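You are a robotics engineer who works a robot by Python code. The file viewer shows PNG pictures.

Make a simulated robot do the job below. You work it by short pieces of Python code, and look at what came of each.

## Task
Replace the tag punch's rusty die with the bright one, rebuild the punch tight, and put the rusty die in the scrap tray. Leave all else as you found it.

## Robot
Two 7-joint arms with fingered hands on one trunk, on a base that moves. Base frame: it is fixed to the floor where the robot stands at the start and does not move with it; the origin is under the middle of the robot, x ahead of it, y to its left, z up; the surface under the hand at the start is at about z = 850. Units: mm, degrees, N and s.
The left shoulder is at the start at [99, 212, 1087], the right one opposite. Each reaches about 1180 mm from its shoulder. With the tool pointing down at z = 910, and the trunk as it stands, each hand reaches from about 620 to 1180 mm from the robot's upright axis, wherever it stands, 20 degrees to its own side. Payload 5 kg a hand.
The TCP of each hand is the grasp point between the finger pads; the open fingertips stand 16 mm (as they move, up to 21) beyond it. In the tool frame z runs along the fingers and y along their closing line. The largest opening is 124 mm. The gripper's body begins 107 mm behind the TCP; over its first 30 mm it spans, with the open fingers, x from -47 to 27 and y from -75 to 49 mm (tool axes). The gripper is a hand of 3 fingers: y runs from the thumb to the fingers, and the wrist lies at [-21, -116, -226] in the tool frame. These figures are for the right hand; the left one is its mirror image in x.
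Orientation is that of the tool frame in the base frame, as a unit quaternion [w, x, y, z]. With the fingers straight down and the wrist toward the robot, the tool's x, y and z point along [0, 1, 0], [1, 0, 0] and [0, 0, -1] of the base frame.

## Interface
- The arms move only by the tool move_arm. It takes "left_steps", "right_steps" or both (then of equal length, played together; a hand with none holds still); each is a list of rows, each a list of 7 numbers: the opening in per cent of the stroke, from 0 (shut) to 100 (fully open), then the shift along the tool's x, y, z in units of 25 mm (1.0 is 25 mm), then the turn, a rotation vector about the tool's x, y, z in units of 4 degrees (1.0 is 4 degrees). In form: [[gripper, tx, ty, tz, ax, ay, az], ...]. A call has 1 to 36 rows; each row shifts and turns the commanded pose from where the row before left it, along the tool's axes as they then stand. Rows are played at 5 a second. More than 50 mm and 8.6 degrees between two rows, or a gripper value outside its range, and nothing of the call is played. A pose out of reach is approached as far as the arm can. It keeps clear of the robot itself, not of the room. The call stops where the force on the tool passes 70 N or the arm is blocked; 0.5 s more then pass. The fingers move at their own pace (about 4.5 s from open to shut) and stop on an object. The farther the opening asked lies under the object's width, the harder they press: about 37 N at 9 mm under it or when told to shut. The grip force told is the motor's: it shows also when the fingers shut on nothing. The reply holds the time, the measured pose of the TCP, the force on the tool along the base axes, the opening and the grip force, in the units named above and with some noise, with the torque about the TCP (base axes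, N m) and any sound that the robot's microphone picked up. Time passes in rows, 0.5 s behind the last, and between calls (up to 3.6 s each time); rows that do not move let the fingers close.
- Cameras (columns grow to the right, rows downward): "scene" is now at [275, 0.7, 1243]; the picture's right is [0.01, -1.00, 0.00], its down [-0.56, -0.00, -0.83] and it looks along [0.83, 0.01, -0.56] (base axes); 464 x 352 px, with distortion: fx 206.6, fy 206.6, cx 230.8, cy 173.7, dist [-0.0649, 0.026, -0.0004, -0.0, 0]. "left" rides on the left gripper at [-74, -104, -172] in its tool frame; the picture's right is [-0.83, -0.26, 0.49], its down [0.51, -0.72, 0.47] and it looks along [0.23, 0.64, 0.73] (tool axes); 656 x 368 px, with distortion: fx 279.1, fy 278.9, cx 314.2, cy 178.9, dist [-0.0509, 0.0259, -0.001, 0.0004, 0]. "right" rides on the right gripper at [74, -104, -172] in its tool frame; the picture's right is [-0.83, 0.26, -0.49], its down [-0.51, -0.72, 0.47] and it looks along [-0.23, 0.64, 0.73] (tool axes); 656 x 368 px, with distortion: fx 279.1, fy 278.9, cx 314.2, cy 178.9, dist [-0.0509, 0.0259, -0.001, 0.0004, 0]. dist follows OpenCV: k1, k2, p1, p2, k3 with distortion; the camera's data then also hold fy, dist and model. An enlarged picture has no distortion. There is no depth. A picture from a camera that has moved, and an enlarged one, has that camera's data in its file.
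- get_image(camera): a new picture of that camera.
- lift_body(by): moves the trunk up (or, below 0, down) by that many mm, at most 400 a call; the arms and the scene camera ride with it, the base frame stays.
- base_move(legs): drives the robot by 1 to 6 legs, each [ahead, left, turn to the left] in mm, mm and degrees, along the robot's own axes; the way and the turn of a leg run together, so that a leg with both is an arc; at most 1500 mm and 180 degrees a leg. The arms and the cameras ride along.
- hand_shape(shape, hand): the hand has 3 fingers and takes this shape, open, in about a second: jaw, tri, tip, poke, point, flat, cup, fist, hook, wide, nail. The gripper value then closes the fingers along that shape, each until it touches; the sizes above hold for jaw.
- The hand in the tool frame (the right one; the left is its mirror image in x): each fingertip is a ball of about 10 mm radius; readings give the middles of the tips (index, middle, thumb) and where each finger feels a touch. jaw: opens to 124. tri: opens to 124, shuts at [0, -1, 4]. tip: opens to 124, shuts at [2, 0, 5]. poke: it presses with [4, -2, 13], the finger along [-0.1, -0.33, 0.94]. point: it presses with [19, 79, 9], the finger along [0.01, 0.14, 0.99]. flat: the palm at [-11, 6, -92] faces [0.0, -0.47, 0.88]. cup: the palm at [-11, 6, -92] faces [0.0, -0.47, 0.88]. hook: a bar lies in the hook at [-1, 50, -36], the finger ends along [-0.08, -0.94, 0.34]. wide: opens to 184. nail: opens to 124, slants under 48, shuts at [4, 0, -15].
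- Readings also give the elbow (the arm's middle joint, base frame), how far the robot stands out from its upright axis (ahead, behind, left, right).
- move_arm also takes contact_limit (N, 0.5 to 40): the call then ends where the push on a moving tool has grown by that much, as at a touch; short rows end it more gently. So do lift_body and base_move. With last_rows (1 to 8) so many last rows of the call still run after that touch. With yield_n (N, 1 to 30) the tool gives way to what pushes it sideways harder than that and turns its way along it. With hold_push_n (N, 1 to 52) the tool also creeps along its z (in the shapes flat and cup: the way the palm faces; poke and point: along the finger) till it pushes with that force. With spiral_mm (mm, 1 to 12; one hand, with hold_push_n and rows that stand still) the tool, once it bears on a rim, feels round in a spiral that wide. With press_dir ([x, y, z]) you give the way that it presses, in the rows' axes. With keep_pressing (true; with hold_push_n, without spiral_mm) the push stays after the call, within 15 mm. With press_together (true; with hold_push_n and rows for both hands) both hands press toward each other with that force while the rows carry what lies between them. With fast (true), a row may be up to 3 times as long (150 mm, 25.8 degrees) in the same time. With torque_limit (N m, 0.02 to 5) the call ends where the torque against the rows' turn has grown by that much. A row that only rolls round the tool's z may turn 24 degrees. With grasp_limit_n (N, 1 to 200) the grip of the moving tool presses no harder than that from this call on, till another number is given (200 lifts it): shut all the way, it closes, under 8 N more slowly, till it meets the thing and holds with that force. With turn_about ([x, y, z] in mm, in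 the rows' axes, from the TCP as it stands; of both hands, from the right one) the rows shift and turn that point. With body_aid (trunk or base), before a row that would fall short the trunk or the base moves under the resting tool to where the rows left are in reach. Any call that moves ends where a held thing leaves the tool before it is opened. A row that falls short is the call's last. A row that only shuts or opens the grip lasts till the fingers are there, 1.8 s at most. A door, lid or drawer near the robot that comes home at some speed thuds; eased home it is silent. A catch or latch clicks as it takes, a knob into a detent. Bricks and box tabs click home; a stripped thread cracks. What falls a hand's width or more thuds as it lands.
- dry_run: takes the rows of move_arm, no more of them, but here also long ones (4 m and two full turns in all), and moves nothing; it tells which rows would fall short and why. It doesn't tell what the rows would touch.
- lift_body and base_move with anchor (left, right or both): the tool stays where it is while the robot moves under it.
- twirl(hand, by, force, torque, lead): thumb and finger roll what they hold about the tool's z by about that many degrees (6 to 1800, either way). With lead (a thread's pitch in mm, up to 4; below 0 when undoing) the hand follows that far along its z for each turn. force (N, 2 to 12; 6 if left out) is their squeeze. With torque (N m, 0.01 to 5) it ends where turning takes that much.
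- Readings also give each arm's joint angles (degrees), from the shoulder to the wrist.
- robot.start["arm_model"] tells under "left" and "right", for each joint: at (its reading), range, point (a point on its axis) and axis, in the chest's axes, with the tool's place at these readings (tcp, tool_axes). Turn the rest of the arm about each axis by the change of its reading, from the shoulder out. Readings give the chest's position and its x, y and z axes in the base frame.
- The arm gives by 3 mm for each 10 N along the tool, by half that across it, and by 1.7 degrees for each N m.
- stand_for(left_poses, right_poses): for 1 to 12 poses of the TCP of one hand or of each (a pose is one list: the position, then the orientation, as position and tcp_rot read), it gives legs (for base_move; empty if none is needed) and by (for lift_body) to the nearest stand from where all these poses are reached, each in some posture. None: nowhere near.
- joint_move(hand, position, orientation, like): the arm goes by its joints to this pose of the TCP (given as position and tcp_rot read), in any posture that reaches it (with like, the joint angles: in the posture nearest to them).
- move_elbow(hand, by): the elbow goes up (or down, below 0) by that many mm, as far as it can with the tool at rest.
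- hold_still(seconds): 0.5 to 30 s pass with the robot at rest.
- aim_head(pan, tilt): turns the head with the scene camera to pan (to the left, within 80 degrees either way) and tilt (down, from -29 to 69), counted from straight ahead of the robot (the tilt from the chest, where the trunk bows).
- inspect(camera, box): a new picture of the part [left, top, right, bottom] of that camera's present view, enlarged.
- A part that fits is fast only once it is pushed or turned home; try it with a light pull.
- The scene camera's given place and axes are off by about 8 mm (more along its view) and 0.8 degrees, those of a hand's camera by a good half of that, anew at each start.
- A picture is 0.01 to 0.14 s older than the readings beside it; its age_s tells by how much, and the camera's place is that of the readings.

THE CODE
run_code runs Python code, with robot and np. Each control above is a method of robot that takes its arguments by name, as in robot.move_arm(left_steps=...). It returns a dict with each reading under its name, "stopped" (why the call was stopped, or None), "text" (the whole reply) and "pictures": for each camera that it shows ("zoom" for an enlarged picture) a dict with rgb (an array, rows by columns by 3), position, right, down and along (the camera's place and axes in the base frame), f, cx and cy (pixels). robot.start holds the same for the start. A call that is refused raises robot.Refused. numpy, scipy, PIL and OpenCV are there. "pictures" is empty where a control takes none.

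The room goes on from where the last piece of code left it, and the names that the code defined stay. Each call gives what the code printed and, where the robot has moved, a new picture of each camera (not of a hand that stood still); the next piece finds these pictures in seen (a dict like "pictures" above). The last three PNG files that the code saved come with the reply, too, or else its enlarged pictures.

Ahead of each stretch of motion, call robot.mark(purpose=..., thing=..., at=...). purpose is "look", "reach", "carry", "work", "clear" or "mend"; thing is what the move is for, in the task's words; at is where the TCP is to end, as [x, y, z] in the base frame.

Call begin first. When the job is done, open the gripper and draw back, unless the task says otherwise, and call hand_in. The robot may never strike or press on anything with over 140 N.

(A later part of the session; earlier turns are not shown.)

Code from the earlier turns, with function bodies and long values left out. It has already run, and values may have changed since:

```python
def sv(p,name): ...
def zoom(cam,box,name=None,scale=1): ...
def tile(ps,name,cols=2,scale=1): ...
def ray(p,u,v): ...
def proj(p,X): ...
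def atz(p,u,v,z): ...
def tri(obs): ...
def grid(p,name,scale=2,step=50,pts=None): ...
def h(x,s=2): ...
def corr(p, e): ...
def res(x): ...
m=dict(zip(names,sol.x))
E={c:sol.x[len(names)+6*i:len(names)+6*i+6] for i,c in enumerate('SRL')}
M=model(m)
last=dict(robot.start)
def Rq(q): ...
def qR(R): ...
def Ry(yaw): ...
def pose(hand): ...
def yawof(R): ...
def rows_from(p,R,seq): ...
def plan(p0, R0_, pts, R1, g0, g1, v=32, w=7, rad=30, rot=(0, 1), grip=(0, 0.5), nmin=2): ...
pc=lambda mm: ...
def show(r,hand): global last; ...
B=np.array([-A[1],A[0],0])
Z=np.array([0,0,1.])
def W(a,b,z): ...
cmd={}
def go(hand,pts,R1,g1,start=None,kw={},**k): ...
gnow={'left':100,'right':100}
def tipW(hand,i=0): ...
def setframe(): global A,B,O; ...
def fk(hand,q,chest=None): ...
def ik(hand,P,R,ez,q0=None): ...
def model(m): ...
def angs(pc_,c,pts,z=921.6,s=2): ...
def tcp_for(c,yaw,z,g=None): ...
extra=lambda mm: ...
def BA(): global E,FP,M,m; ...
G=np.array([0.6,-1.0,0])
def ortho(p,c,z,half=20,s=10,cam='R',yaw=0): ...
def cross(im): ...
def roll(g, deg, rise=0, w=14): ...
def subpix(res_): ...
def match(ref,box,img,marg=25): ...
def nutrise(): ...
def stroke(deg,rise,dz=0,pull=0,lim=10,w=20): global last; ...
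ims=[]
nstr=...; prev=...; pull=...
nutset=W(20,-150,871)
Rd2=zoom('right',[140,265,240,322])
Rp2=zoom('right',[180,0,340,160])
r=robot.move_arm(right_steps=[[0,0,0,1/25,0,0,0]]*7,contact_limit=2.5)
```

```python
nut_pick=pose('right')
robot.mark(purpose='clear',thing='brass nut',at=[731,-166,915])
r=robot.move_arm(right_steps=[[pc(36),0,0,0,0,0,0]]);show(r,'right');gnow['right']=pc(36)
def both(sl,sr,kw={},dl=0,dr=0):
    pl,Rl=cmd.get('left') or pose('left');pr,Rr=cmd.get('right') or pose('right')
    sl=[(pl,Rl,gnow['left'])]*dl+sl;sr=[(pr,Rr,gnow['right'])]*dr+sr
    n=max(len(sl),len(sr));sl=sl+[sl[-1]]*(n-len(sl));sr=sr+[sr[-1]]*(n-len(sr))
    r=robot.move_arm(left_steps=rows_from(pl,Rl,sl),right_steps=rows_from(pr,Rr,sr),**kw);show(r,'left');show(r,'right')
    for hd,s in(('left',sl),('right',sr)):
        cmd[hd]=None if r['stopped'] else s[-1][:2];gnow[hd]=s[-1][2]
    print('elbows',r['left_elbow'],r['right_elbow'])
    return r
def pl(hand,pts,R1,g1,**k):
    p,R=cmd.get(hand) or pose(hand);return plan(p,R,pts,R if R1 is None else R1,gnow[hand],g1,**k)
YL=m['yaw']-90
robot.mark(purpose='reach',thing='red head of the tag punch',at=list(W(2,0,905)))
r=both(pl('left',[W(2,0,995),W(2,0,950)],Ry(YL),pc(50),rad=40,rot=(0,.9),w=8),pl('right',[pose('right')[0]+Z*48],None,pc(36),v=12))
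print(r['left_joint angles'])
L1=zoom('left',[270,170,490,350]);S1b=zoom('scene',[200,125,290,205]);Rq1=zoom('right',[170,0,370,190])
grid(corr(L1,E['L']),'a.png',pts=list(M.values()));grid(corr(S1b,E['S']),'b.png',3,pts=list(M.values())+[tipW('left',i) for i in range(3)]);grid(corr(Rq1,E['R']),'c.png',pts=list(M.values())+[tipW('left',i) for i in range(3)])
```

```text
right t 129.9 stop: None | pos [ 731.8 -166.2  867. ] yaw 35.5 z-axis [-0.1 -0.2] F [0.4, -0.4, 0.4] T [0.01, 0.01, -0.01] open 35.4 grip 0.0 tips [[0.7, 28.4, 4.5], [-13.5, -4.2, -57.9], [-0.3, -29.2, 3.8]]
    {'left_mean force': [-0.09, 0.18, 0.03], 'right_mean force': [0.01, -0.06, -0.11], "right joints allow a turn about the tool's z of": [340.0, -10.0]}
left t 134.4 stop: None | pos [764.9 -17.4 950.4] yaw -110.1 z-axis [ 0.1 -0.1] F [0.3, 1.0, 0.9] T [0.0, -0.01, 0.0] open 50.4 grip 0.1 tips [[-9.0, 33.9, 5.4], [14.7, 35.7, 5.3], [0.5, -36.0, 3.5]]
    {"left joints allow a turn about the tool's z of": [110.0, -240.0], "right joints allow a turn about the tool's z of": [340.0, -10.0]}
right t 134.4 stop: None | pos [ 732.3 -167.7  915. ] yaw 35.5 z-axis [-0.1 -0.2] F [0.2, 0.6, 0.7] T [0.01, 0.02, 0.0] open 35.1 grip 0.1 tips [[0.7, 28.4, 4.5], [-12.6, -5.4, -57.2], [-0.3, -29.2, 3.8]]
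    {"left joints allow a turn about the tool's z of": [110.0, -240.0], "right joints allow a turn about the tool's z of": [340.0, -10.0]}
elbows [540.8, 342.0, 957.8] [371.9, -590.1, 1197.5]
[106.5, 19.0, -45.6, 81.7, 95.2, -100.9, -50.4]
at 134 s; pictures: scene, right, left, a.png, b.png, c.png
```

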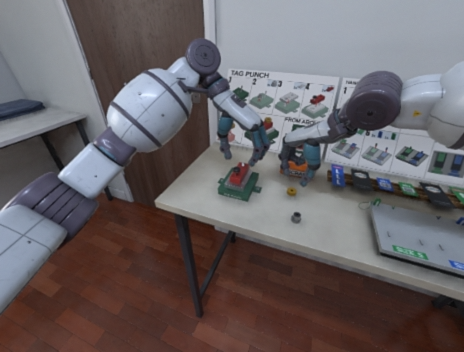

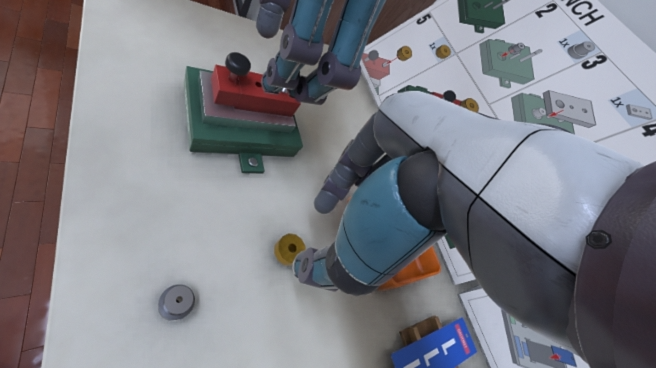

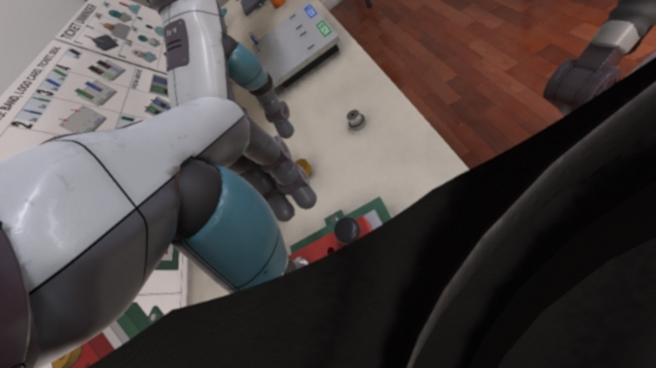

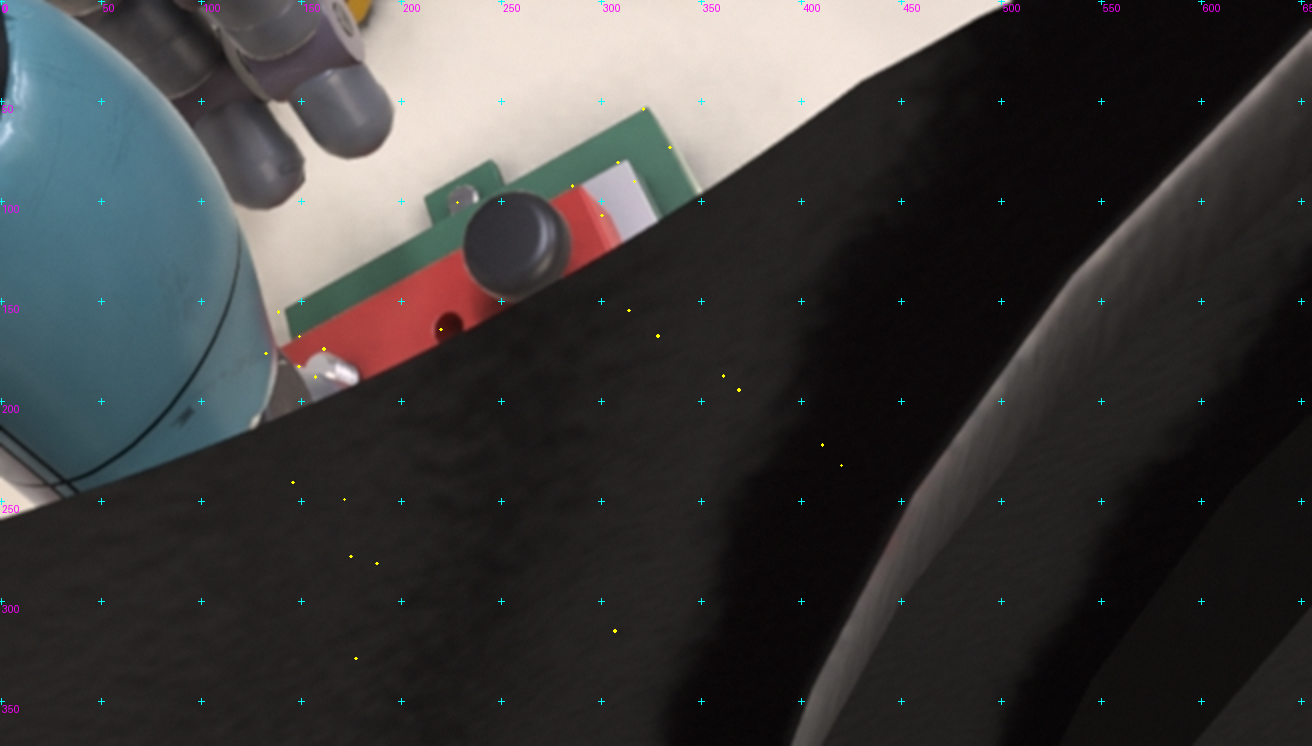

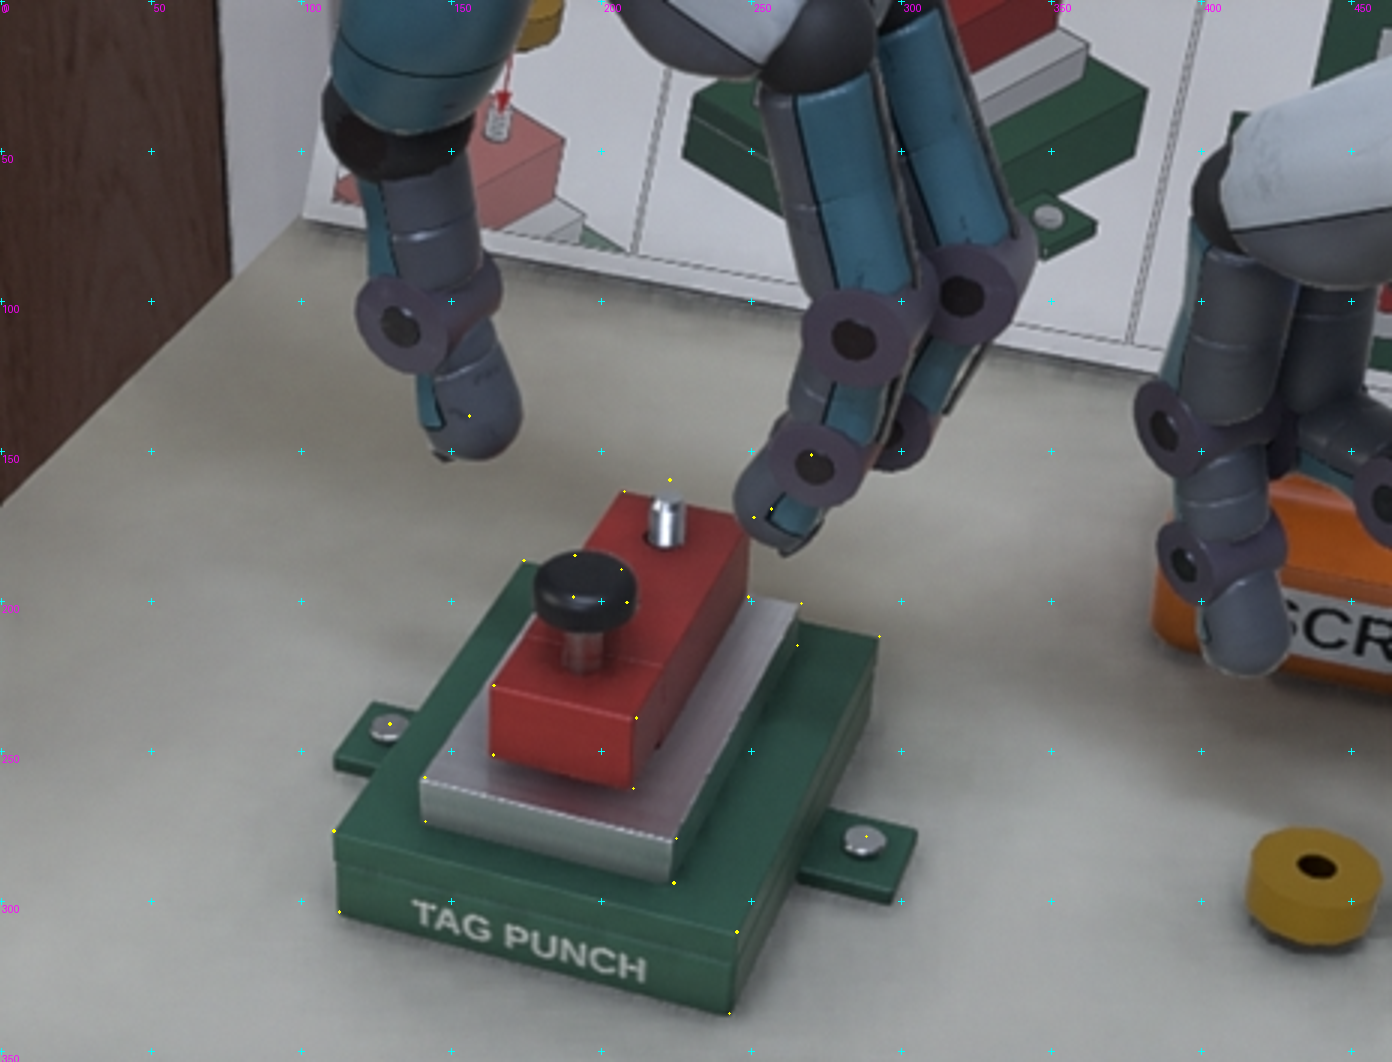

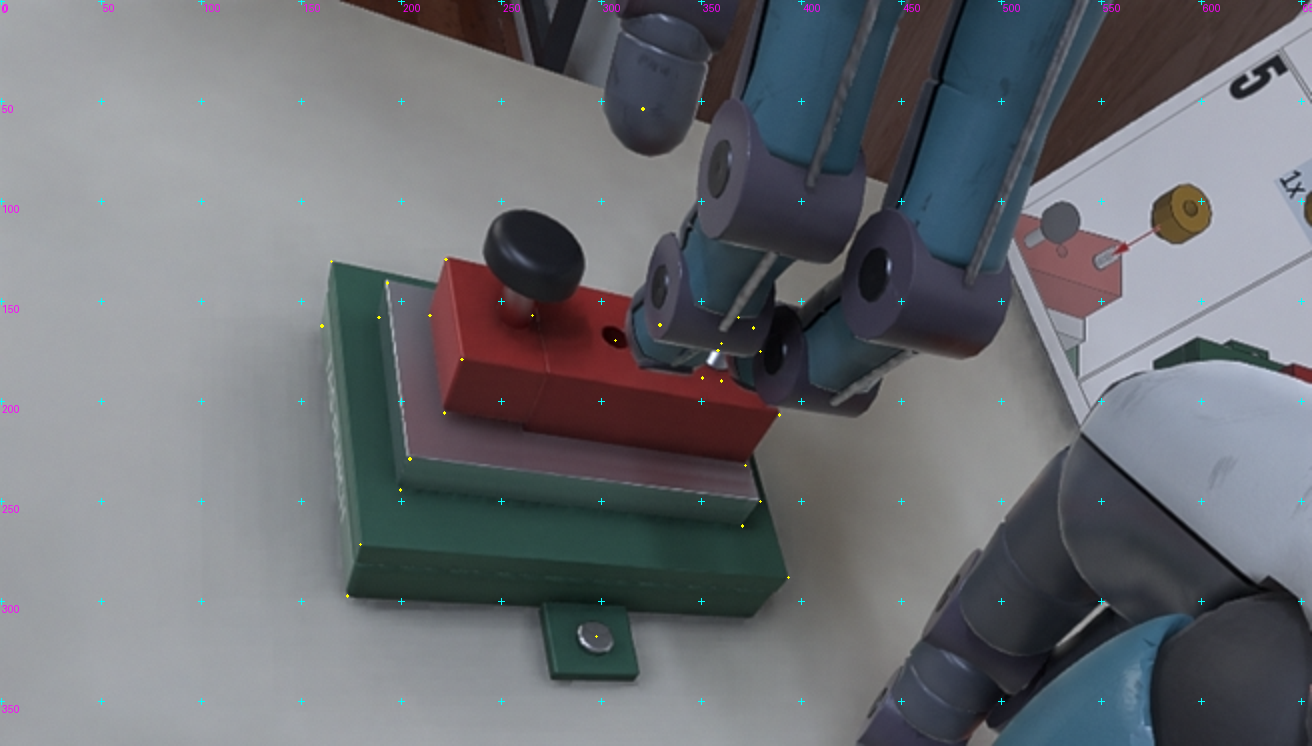

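```python
robot.mark(purpose='reach',thing='red head of the tag punch',at=list(W(2,0,905)))
r=robot.move_elbow(hand='left',by=130);show(r,'left');print(r['left_elbow'],r['left_joint angles'])
r=go('left',[W(1.5,0,905.5)],None,pc(50),v=10,kw=dict(contact_limit=5));print(r['left_elbow'],cmd['left'][0] if cmd['left'] else None)
def look3(pts=[],lb=[230,170,470,365],sb=[205,135,280,205],rb=[170,20,340,180]):
    L=zoom('left',lb);S=zoom('scene',sb);R_=zoom('right',rb)
    grid(corr(L,E['L']),'a.png',pts=pts);grid(corr(S,E['S']),'b.png',3,pts=pts);grid(corr(R_,E['R']),'c.png',pts=pts);return L,S,R_
V1=look3(list(M.values())+[tipW('left',i) for i in range(3)])
```

```text
left t 135.8 stop: None | pos [764.7 -17.9 950.7] yaw -110.0 z-axis [0.1 0.1] F [0.4, -0.3, -0.1] T [0.03, -0.04, 0.01] open 50.4 grip 0.1 tips [[-9.0, 33.9, 5.4], [14.7, 35.7, 5.3], [0.5, -36.0, 3.5]]
[537.3, 403.5, 1081.4] [124.4, 28.1, -76.1, 81.7, 117.1, -81.7, -55.8]
left t 137.9 stop: None | pos [766.5 -18.1 906. ] yaw -110.0 z-axis [-0.1  0. ] F [-0.2, 0.1, 0.4] T [-0.04, 0.01, 0.02] open 50.4 grip 0.0 tips [[-9.0, 33.9, 5.4], [14.7, 35.7, 5.3], [0.5, -36.0, 3.5]]
    {"left joints allow a turn about the tool's z of": [120.0, -220.0]}
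[535.9, 408.4, 1055.0] [765.71 -18.68 905.5 ]
at 138 s; pictures: scene, left, a.png, b.png, c.png
```

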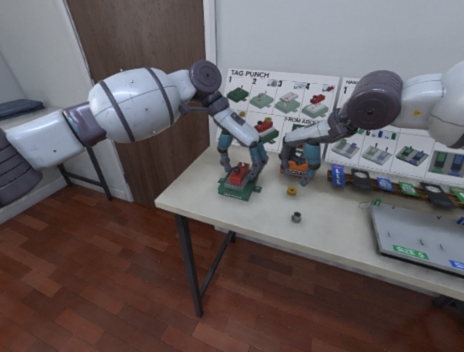

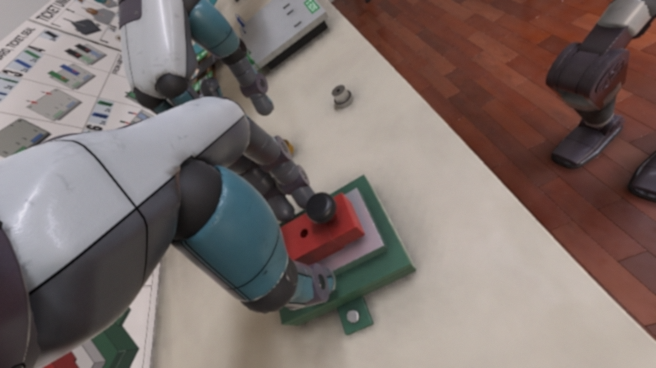

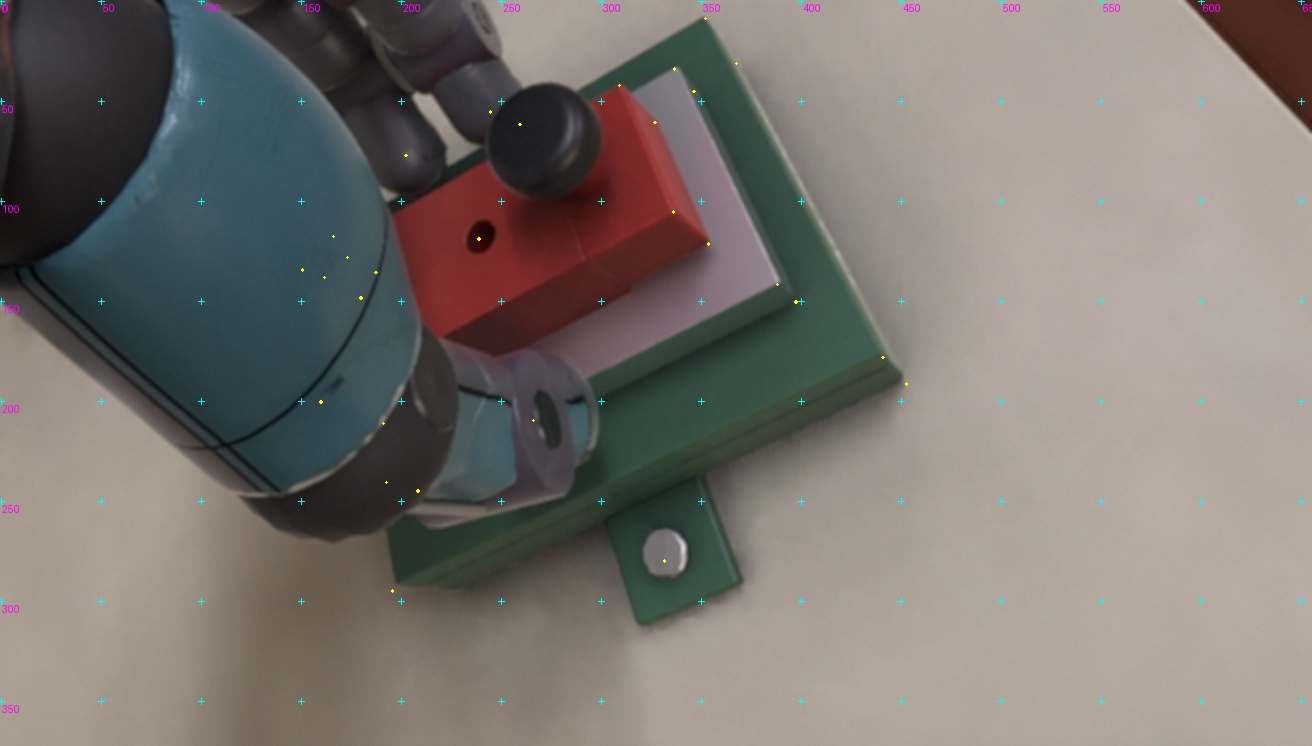

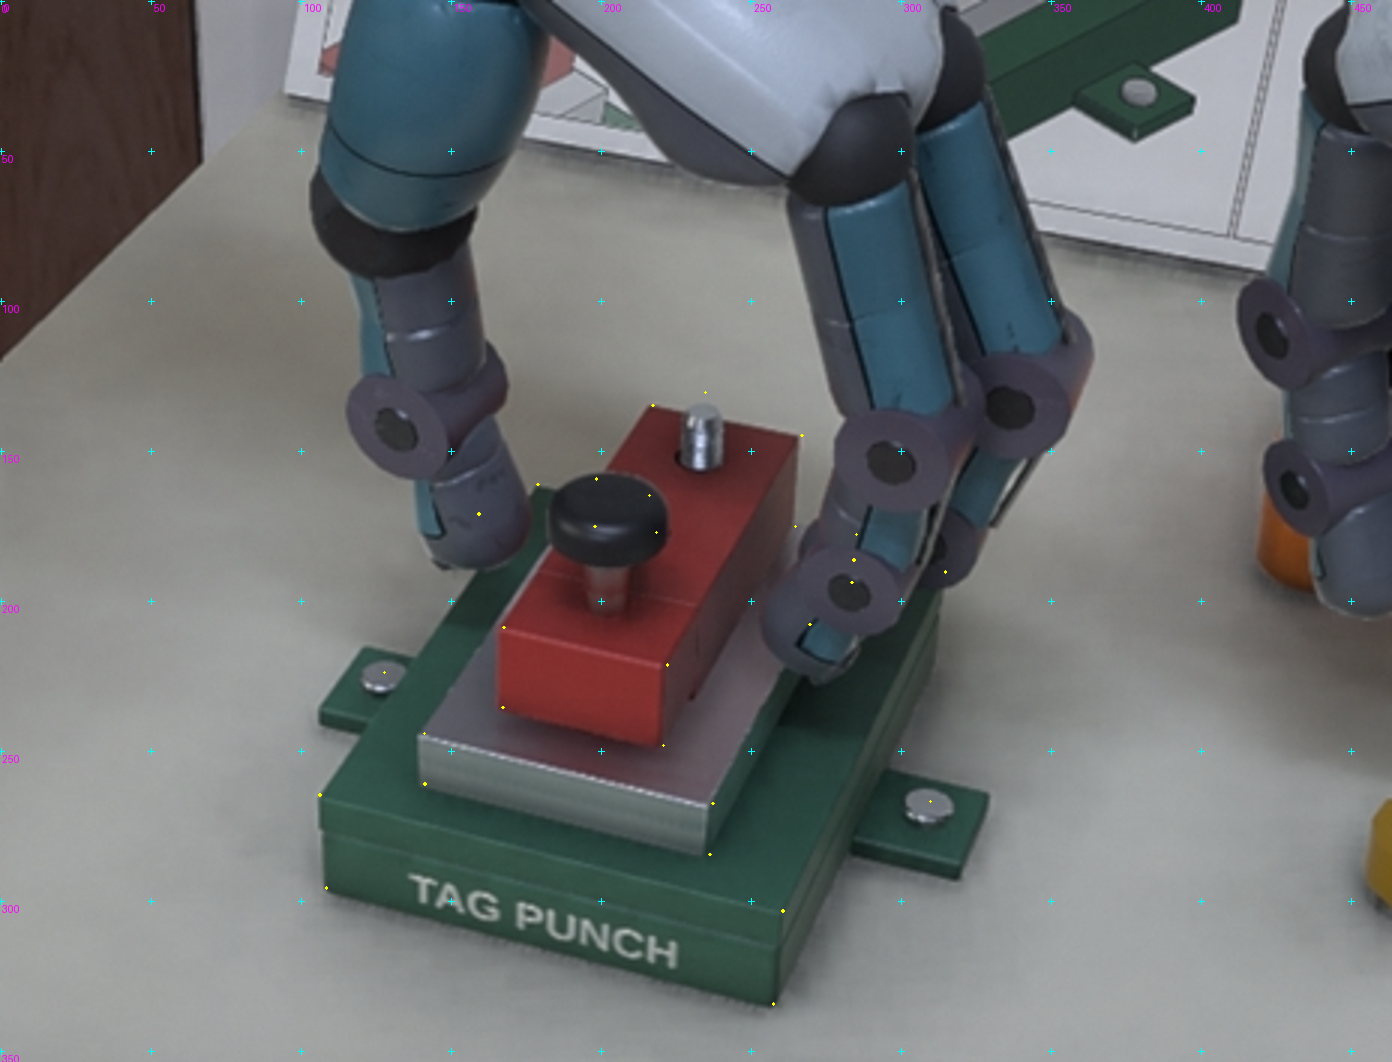

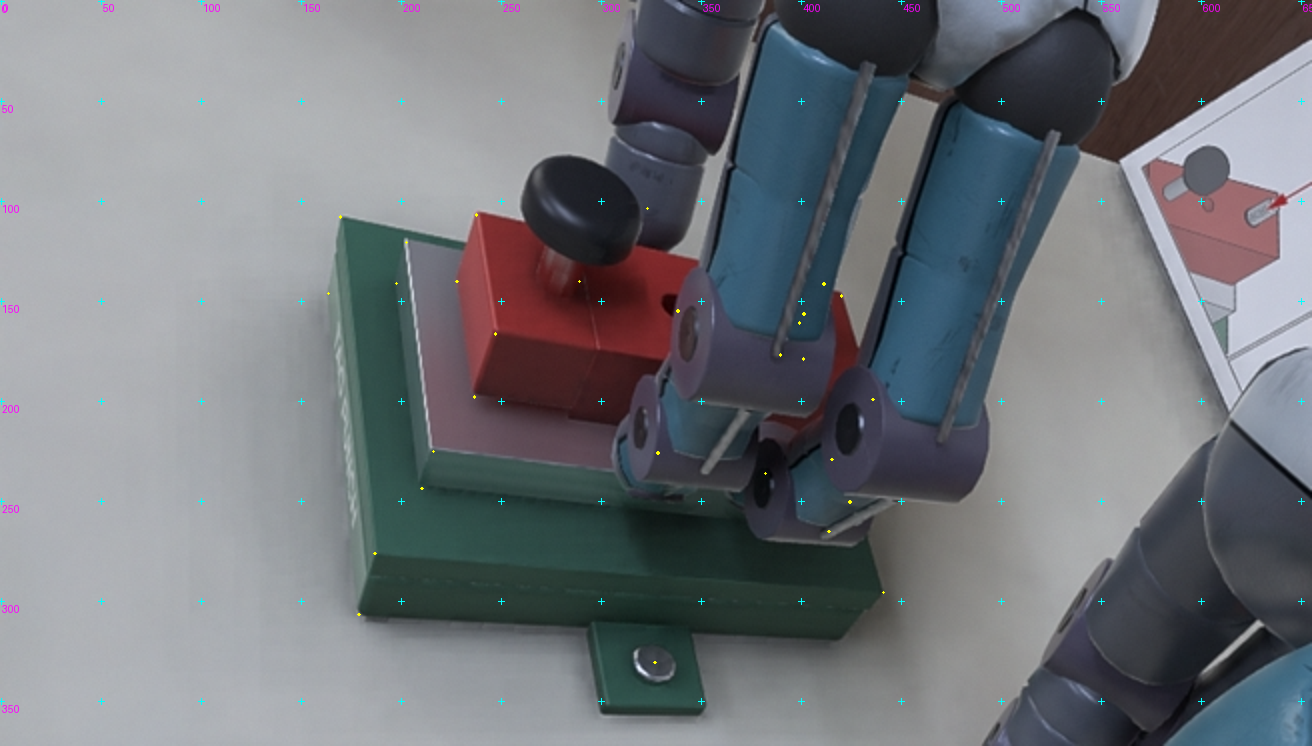

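```python
r=robot.move_arm(left_steps=[[0,0,0,0,0,0,0]]*4,grasp_limit_n=15);show(r,'left');gnow['left']=0
head_on=pose('left');head_cmd=cmd['left'];Vh=look3()
robot.mark(purpose='carry',thing='red head to the table',at=list(W(1.5,135,870)))
r=go('left',[W(1.5,0,951)],None,0,v=6,kw=dict(contact_limit=14))
V2=look3()
```

```text
left t 140.1 stop: None | pos [765.4 -18.9 905.5] yaw -110.0 z-axis [-0.  -0.1] F [-1.1, -2.1, 1.0] T [-0.03, 0.0, -0.04] open 26.4 grip 14.9 tips [[-8.6, 22.0, 5.0], [15.6, 23.4, 5.4], [0.1, -24.8, 3.5]]
    {'left_mean force': [-0.48, -1.21, 0.27], 'left_touch': [[-9.4, 14.5, 5.4], [16.4, 15.1, 4.4], [-0.7, -17.5, 4.7]], 'right_mean force': [-0.09, -0.21, -0.07], "left joints allow a turn about the tool's z of": [120.0, -220.0]}
left t 142.7 stop: None | pos [765.9 -17.2 950.1] yaw -110.0 z-axis [-0.  -0.1] F [-0.5, -0.1, -2.6] T [-0.01, 0.01, 0.0] open 25.8 grip 15.2 tips [[-8.6, 22.0, 5.0], [15.3, 21.9, 4.8], [0.2, -25.2, 3.6]]
    {'left_touch': [[-9.7, 15.3, 5.1], [15.2, 15.6, 5.0], [0.1, -17.3, 3.6]], "left joints allow a turn about the tool's z of": [110.0, -240.0]}
at 143 s; pictures: scene, left, a.png, b.png, c.png
```

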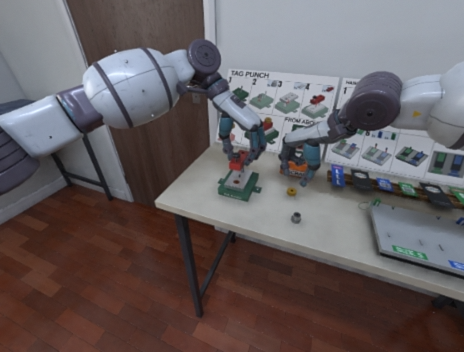

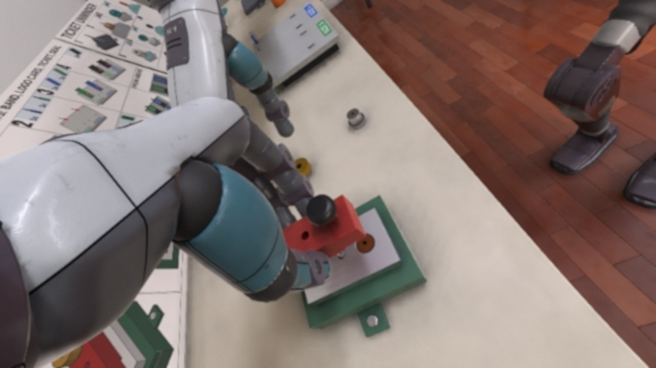

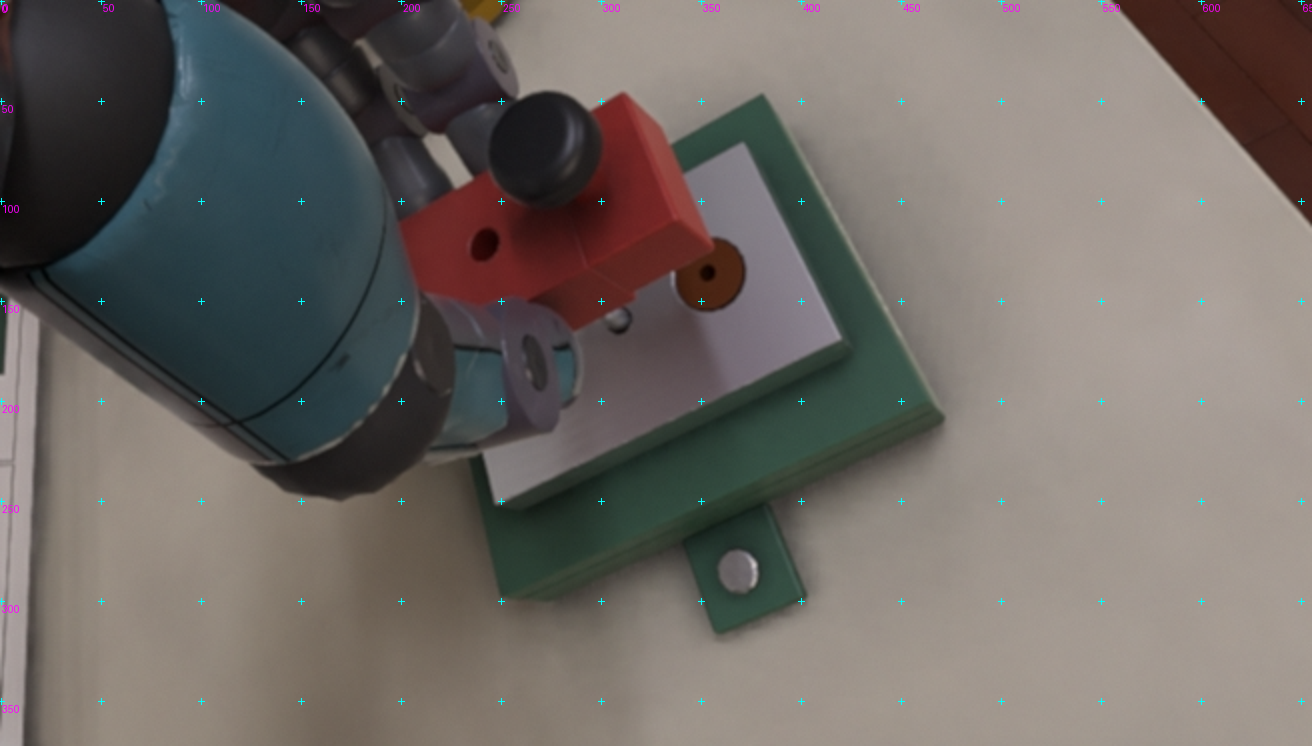

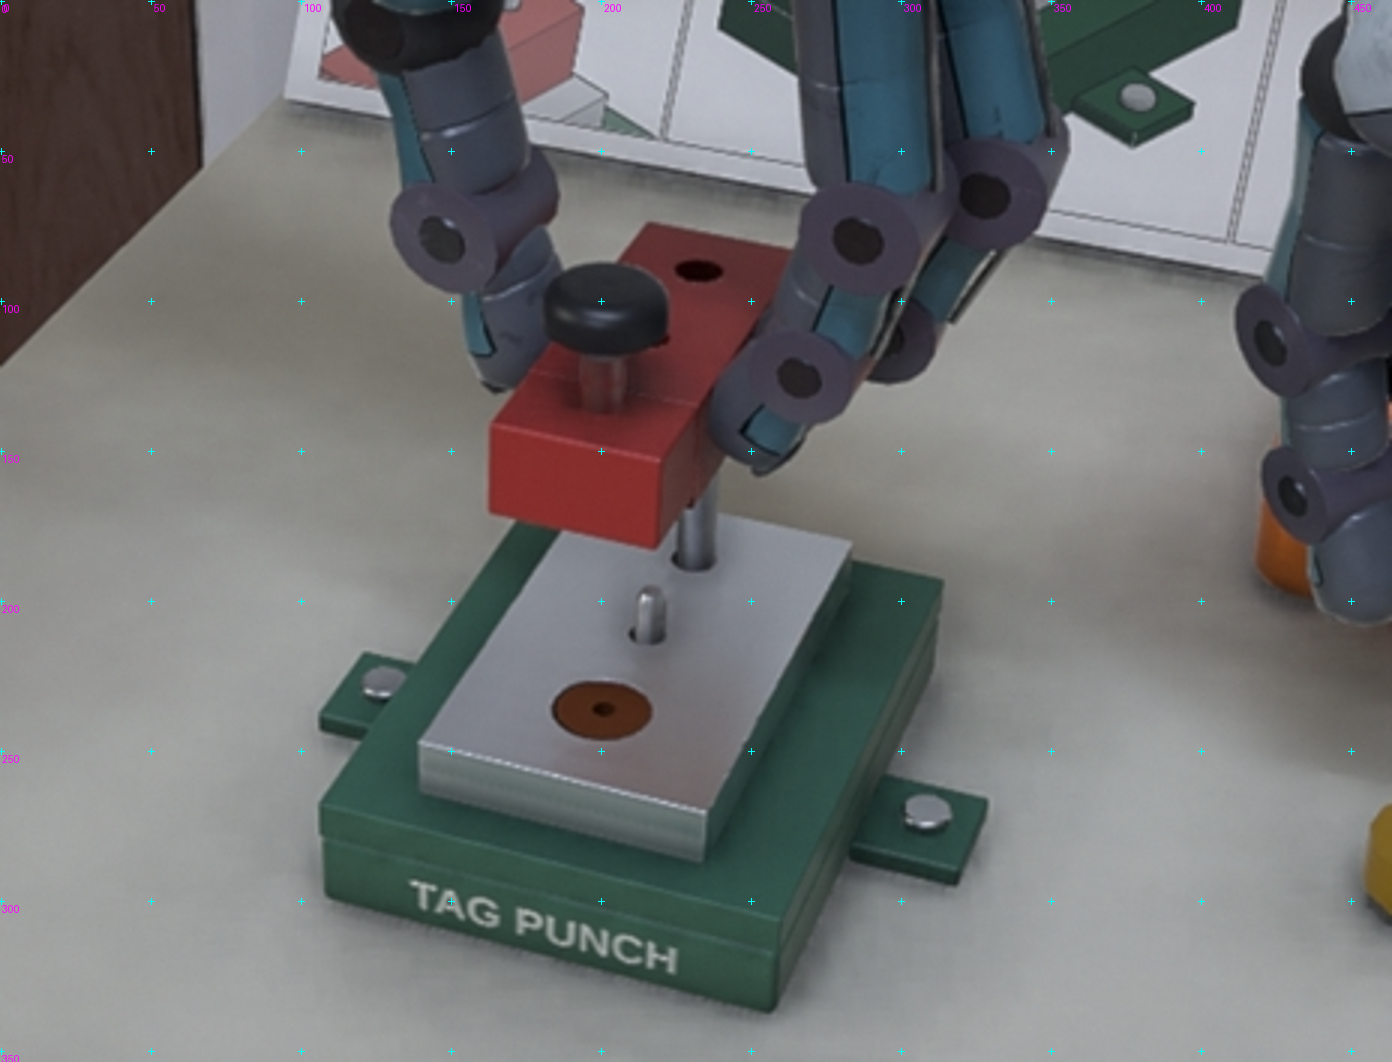

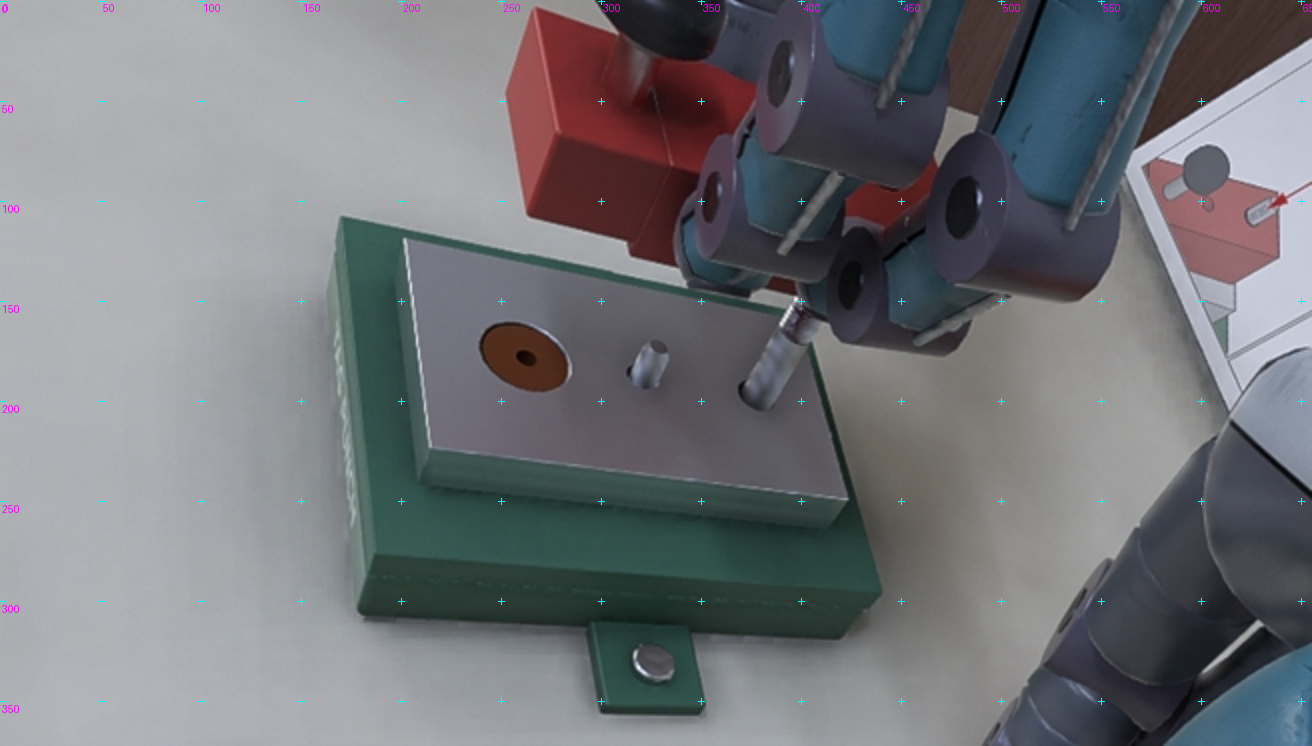

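```python
r=go('left',[W(1.5,128,951),W(1.5,128,874)],None,0,rad=45)
r=robot.move_arm(left_steps=[[0,0,0,1/25,0,0,0]]*7,contact_limit=3);show(r,'left');cmd['left']=None;print(r['left_elbow'])
tile([zoom('left',[230,170,470,365]),zoom('scene',[165,135,270,210])],'a.png',2,1.2)
```

```text
left t 144.9 stop: None | pos [809.4 101.8 874.6] yaw -110.1 z-axis [ 0. -0.] F [-0.3, 0.2, -2.7] T [-0.02, -0.01, -0.01] open 25.2 grip 15.1 tips [[-8.0, 22.3, 5.4], [15.0, 21.7, 5.1], [-0.4, -24.4, 4.6]]
    {'left_touch': [[-7.7, 14.9, 4.9], [15.6, 14.6, 5.4], [-0.2, -17.5, 3.9]], "left joints allow a turn about the tool's z of": [110.0, -230.0]}
left t 146.9 stop: stopped in row 7 (left hand): the force on the tool changed by as much as was asked; the commanded pose now lies on the row's line, as far along as the tool got | pos [809.2 103.4 870.9] yaw -110.1 z-axis [ 0. -0.] F [-0.5, 0.5, -1.7] T [0.0, 0.04, 0.0] open 26.1 grip 15.0 tips [[-8.0, 22.3, 5.4], [15.0, 21.7, 5.1], [-1.0, -24.8, 2.9]]
    {'left_touch': [[-8.1, 15.1, 4.4], [14.6, 14.0, 5.1], [-1.0, -17.1, 2.9]], "left joints allow a turn about the tool's z of": [110.0, -230.0], 'stopped in row 7 (left hand)': "the force on the tool changed by as much as was asked; the commanded pose now lies on the row's line, as far along as the tool got"}
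[508.4, 453.9, 1040.8]
at 147 s; pictures: scene, left, a.png
```

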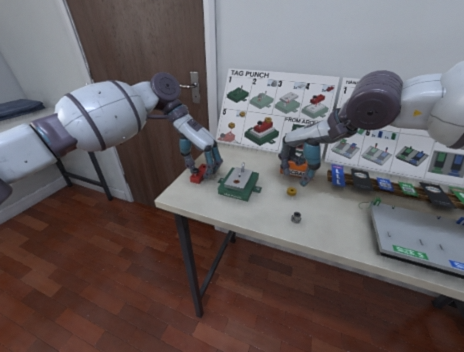

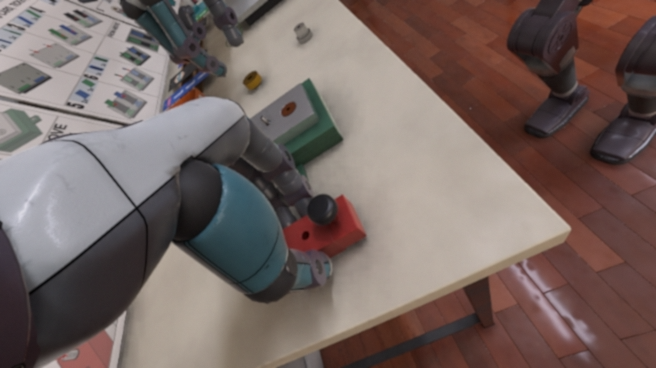

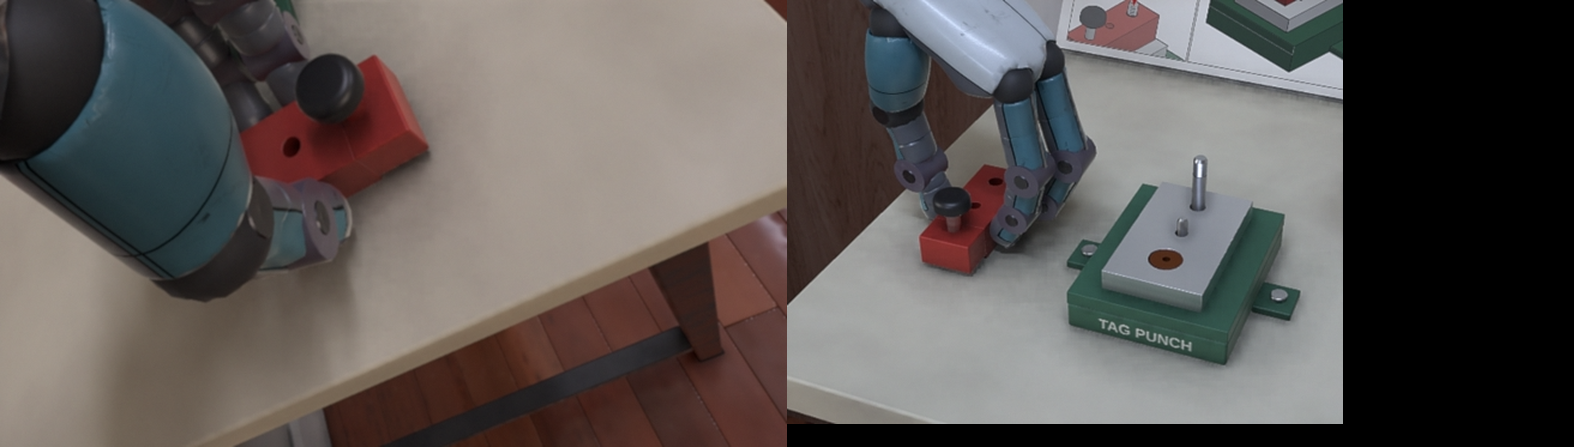

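```python
head_pick=pose('left');Lhead_tab=zoom('left',[230,170,470,365])
Splate=zoom('scene',[205,135,280,205]);Rplate=zoom('right',[170,20,340,180])
robot.mark(purpose='clear',thing='red head',at=list(head_pick[0]+Z*75))
r=robot.move_arm(left_steps=[[pc(44),0,0,0,0,0,0]]);show(r,'left');gnow['left']=pc(44)
robot.mark(purpose='reach',thing='steel plate of the tag punch',at=list(W(0,-.4,891)))
p,R=pose('left')
r=go('left',[np.r_[p[:2],958],W(0,-.4,958),W(0,-.4,896)],Ry(YL),pc(70),rad=35,v=28);print(cmd['left'][0])
r=robot.move_arm(left_steps=[[pc(70),0,0,1/25,0,0,0]]*9,contact_limit=2.5);show(r,'left');cmd['left']=None
V3=look3([tipW('left',i) for i in range(3)])
```

```text
left t 148.2 stop: None | pos [809.2 103.4 870.9] yaw -110.1 z-axis [ 0. -0.] F [-0.4, -0.2, -0.2] T [0.0, -0.02, -0.04] open 41.7 grip 0.1 tips [[-8.2, 31.0, 5.1], [16.4, 32.2, 5.0], [-0.9, -32.6, 3.9]]
    {'left_mean force': [0.24, -0.06, -0.38], 'right_mean force': [0.08, 0.19, 0.14], "left joints allow a turn about the tool's z of": [110.0, -230.0]}
left t 151.1 stop: None | pos [764.8 -21.1 895.8] yaw -110.1 z-axis [ 0. -0.] F [0.6, -0.8, -0.2] T [0.01, -0.02, -0.01] open 68.2 grip 0.0 tips [[-9.2, 44.2, 4.6], [15.7, 44.8, 4.9], [-0.1, -45.9, 3.7]]
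    {"left joints allow a turn about the tool's z of": [120.0, -220.0]}
[764.16 -18.53 896.  ]
left t 152.9 stop: stopped in row 7 (left hand): the force on the tool changed by as much as was asked; the commanded pose now lies on the row's line, as far along as the tool got | pos [764.4 -20.  890.5] yaw -110.1 z-axis [ 0. -0.] F [-0.4, 0.8, -0.3] T [-0.03, 0.0, 0.0] open 70.2 grip 0.1 tips [[-9.2, 44.2, 4.6], [15.7, 44.8, 4.9], [-0.1, -45.9, 3.7]]
    {"left joints allow a turn about the tool's z of": [120.0, -220.0], 'stopped in row 7 (left hand)': "the force on the tool changed by as much as was asked; the commanded pose now lies on the row's line, as far along as the tool got"}
at 153 s; pictures: scene, left, a.png, b.png, c.png
```

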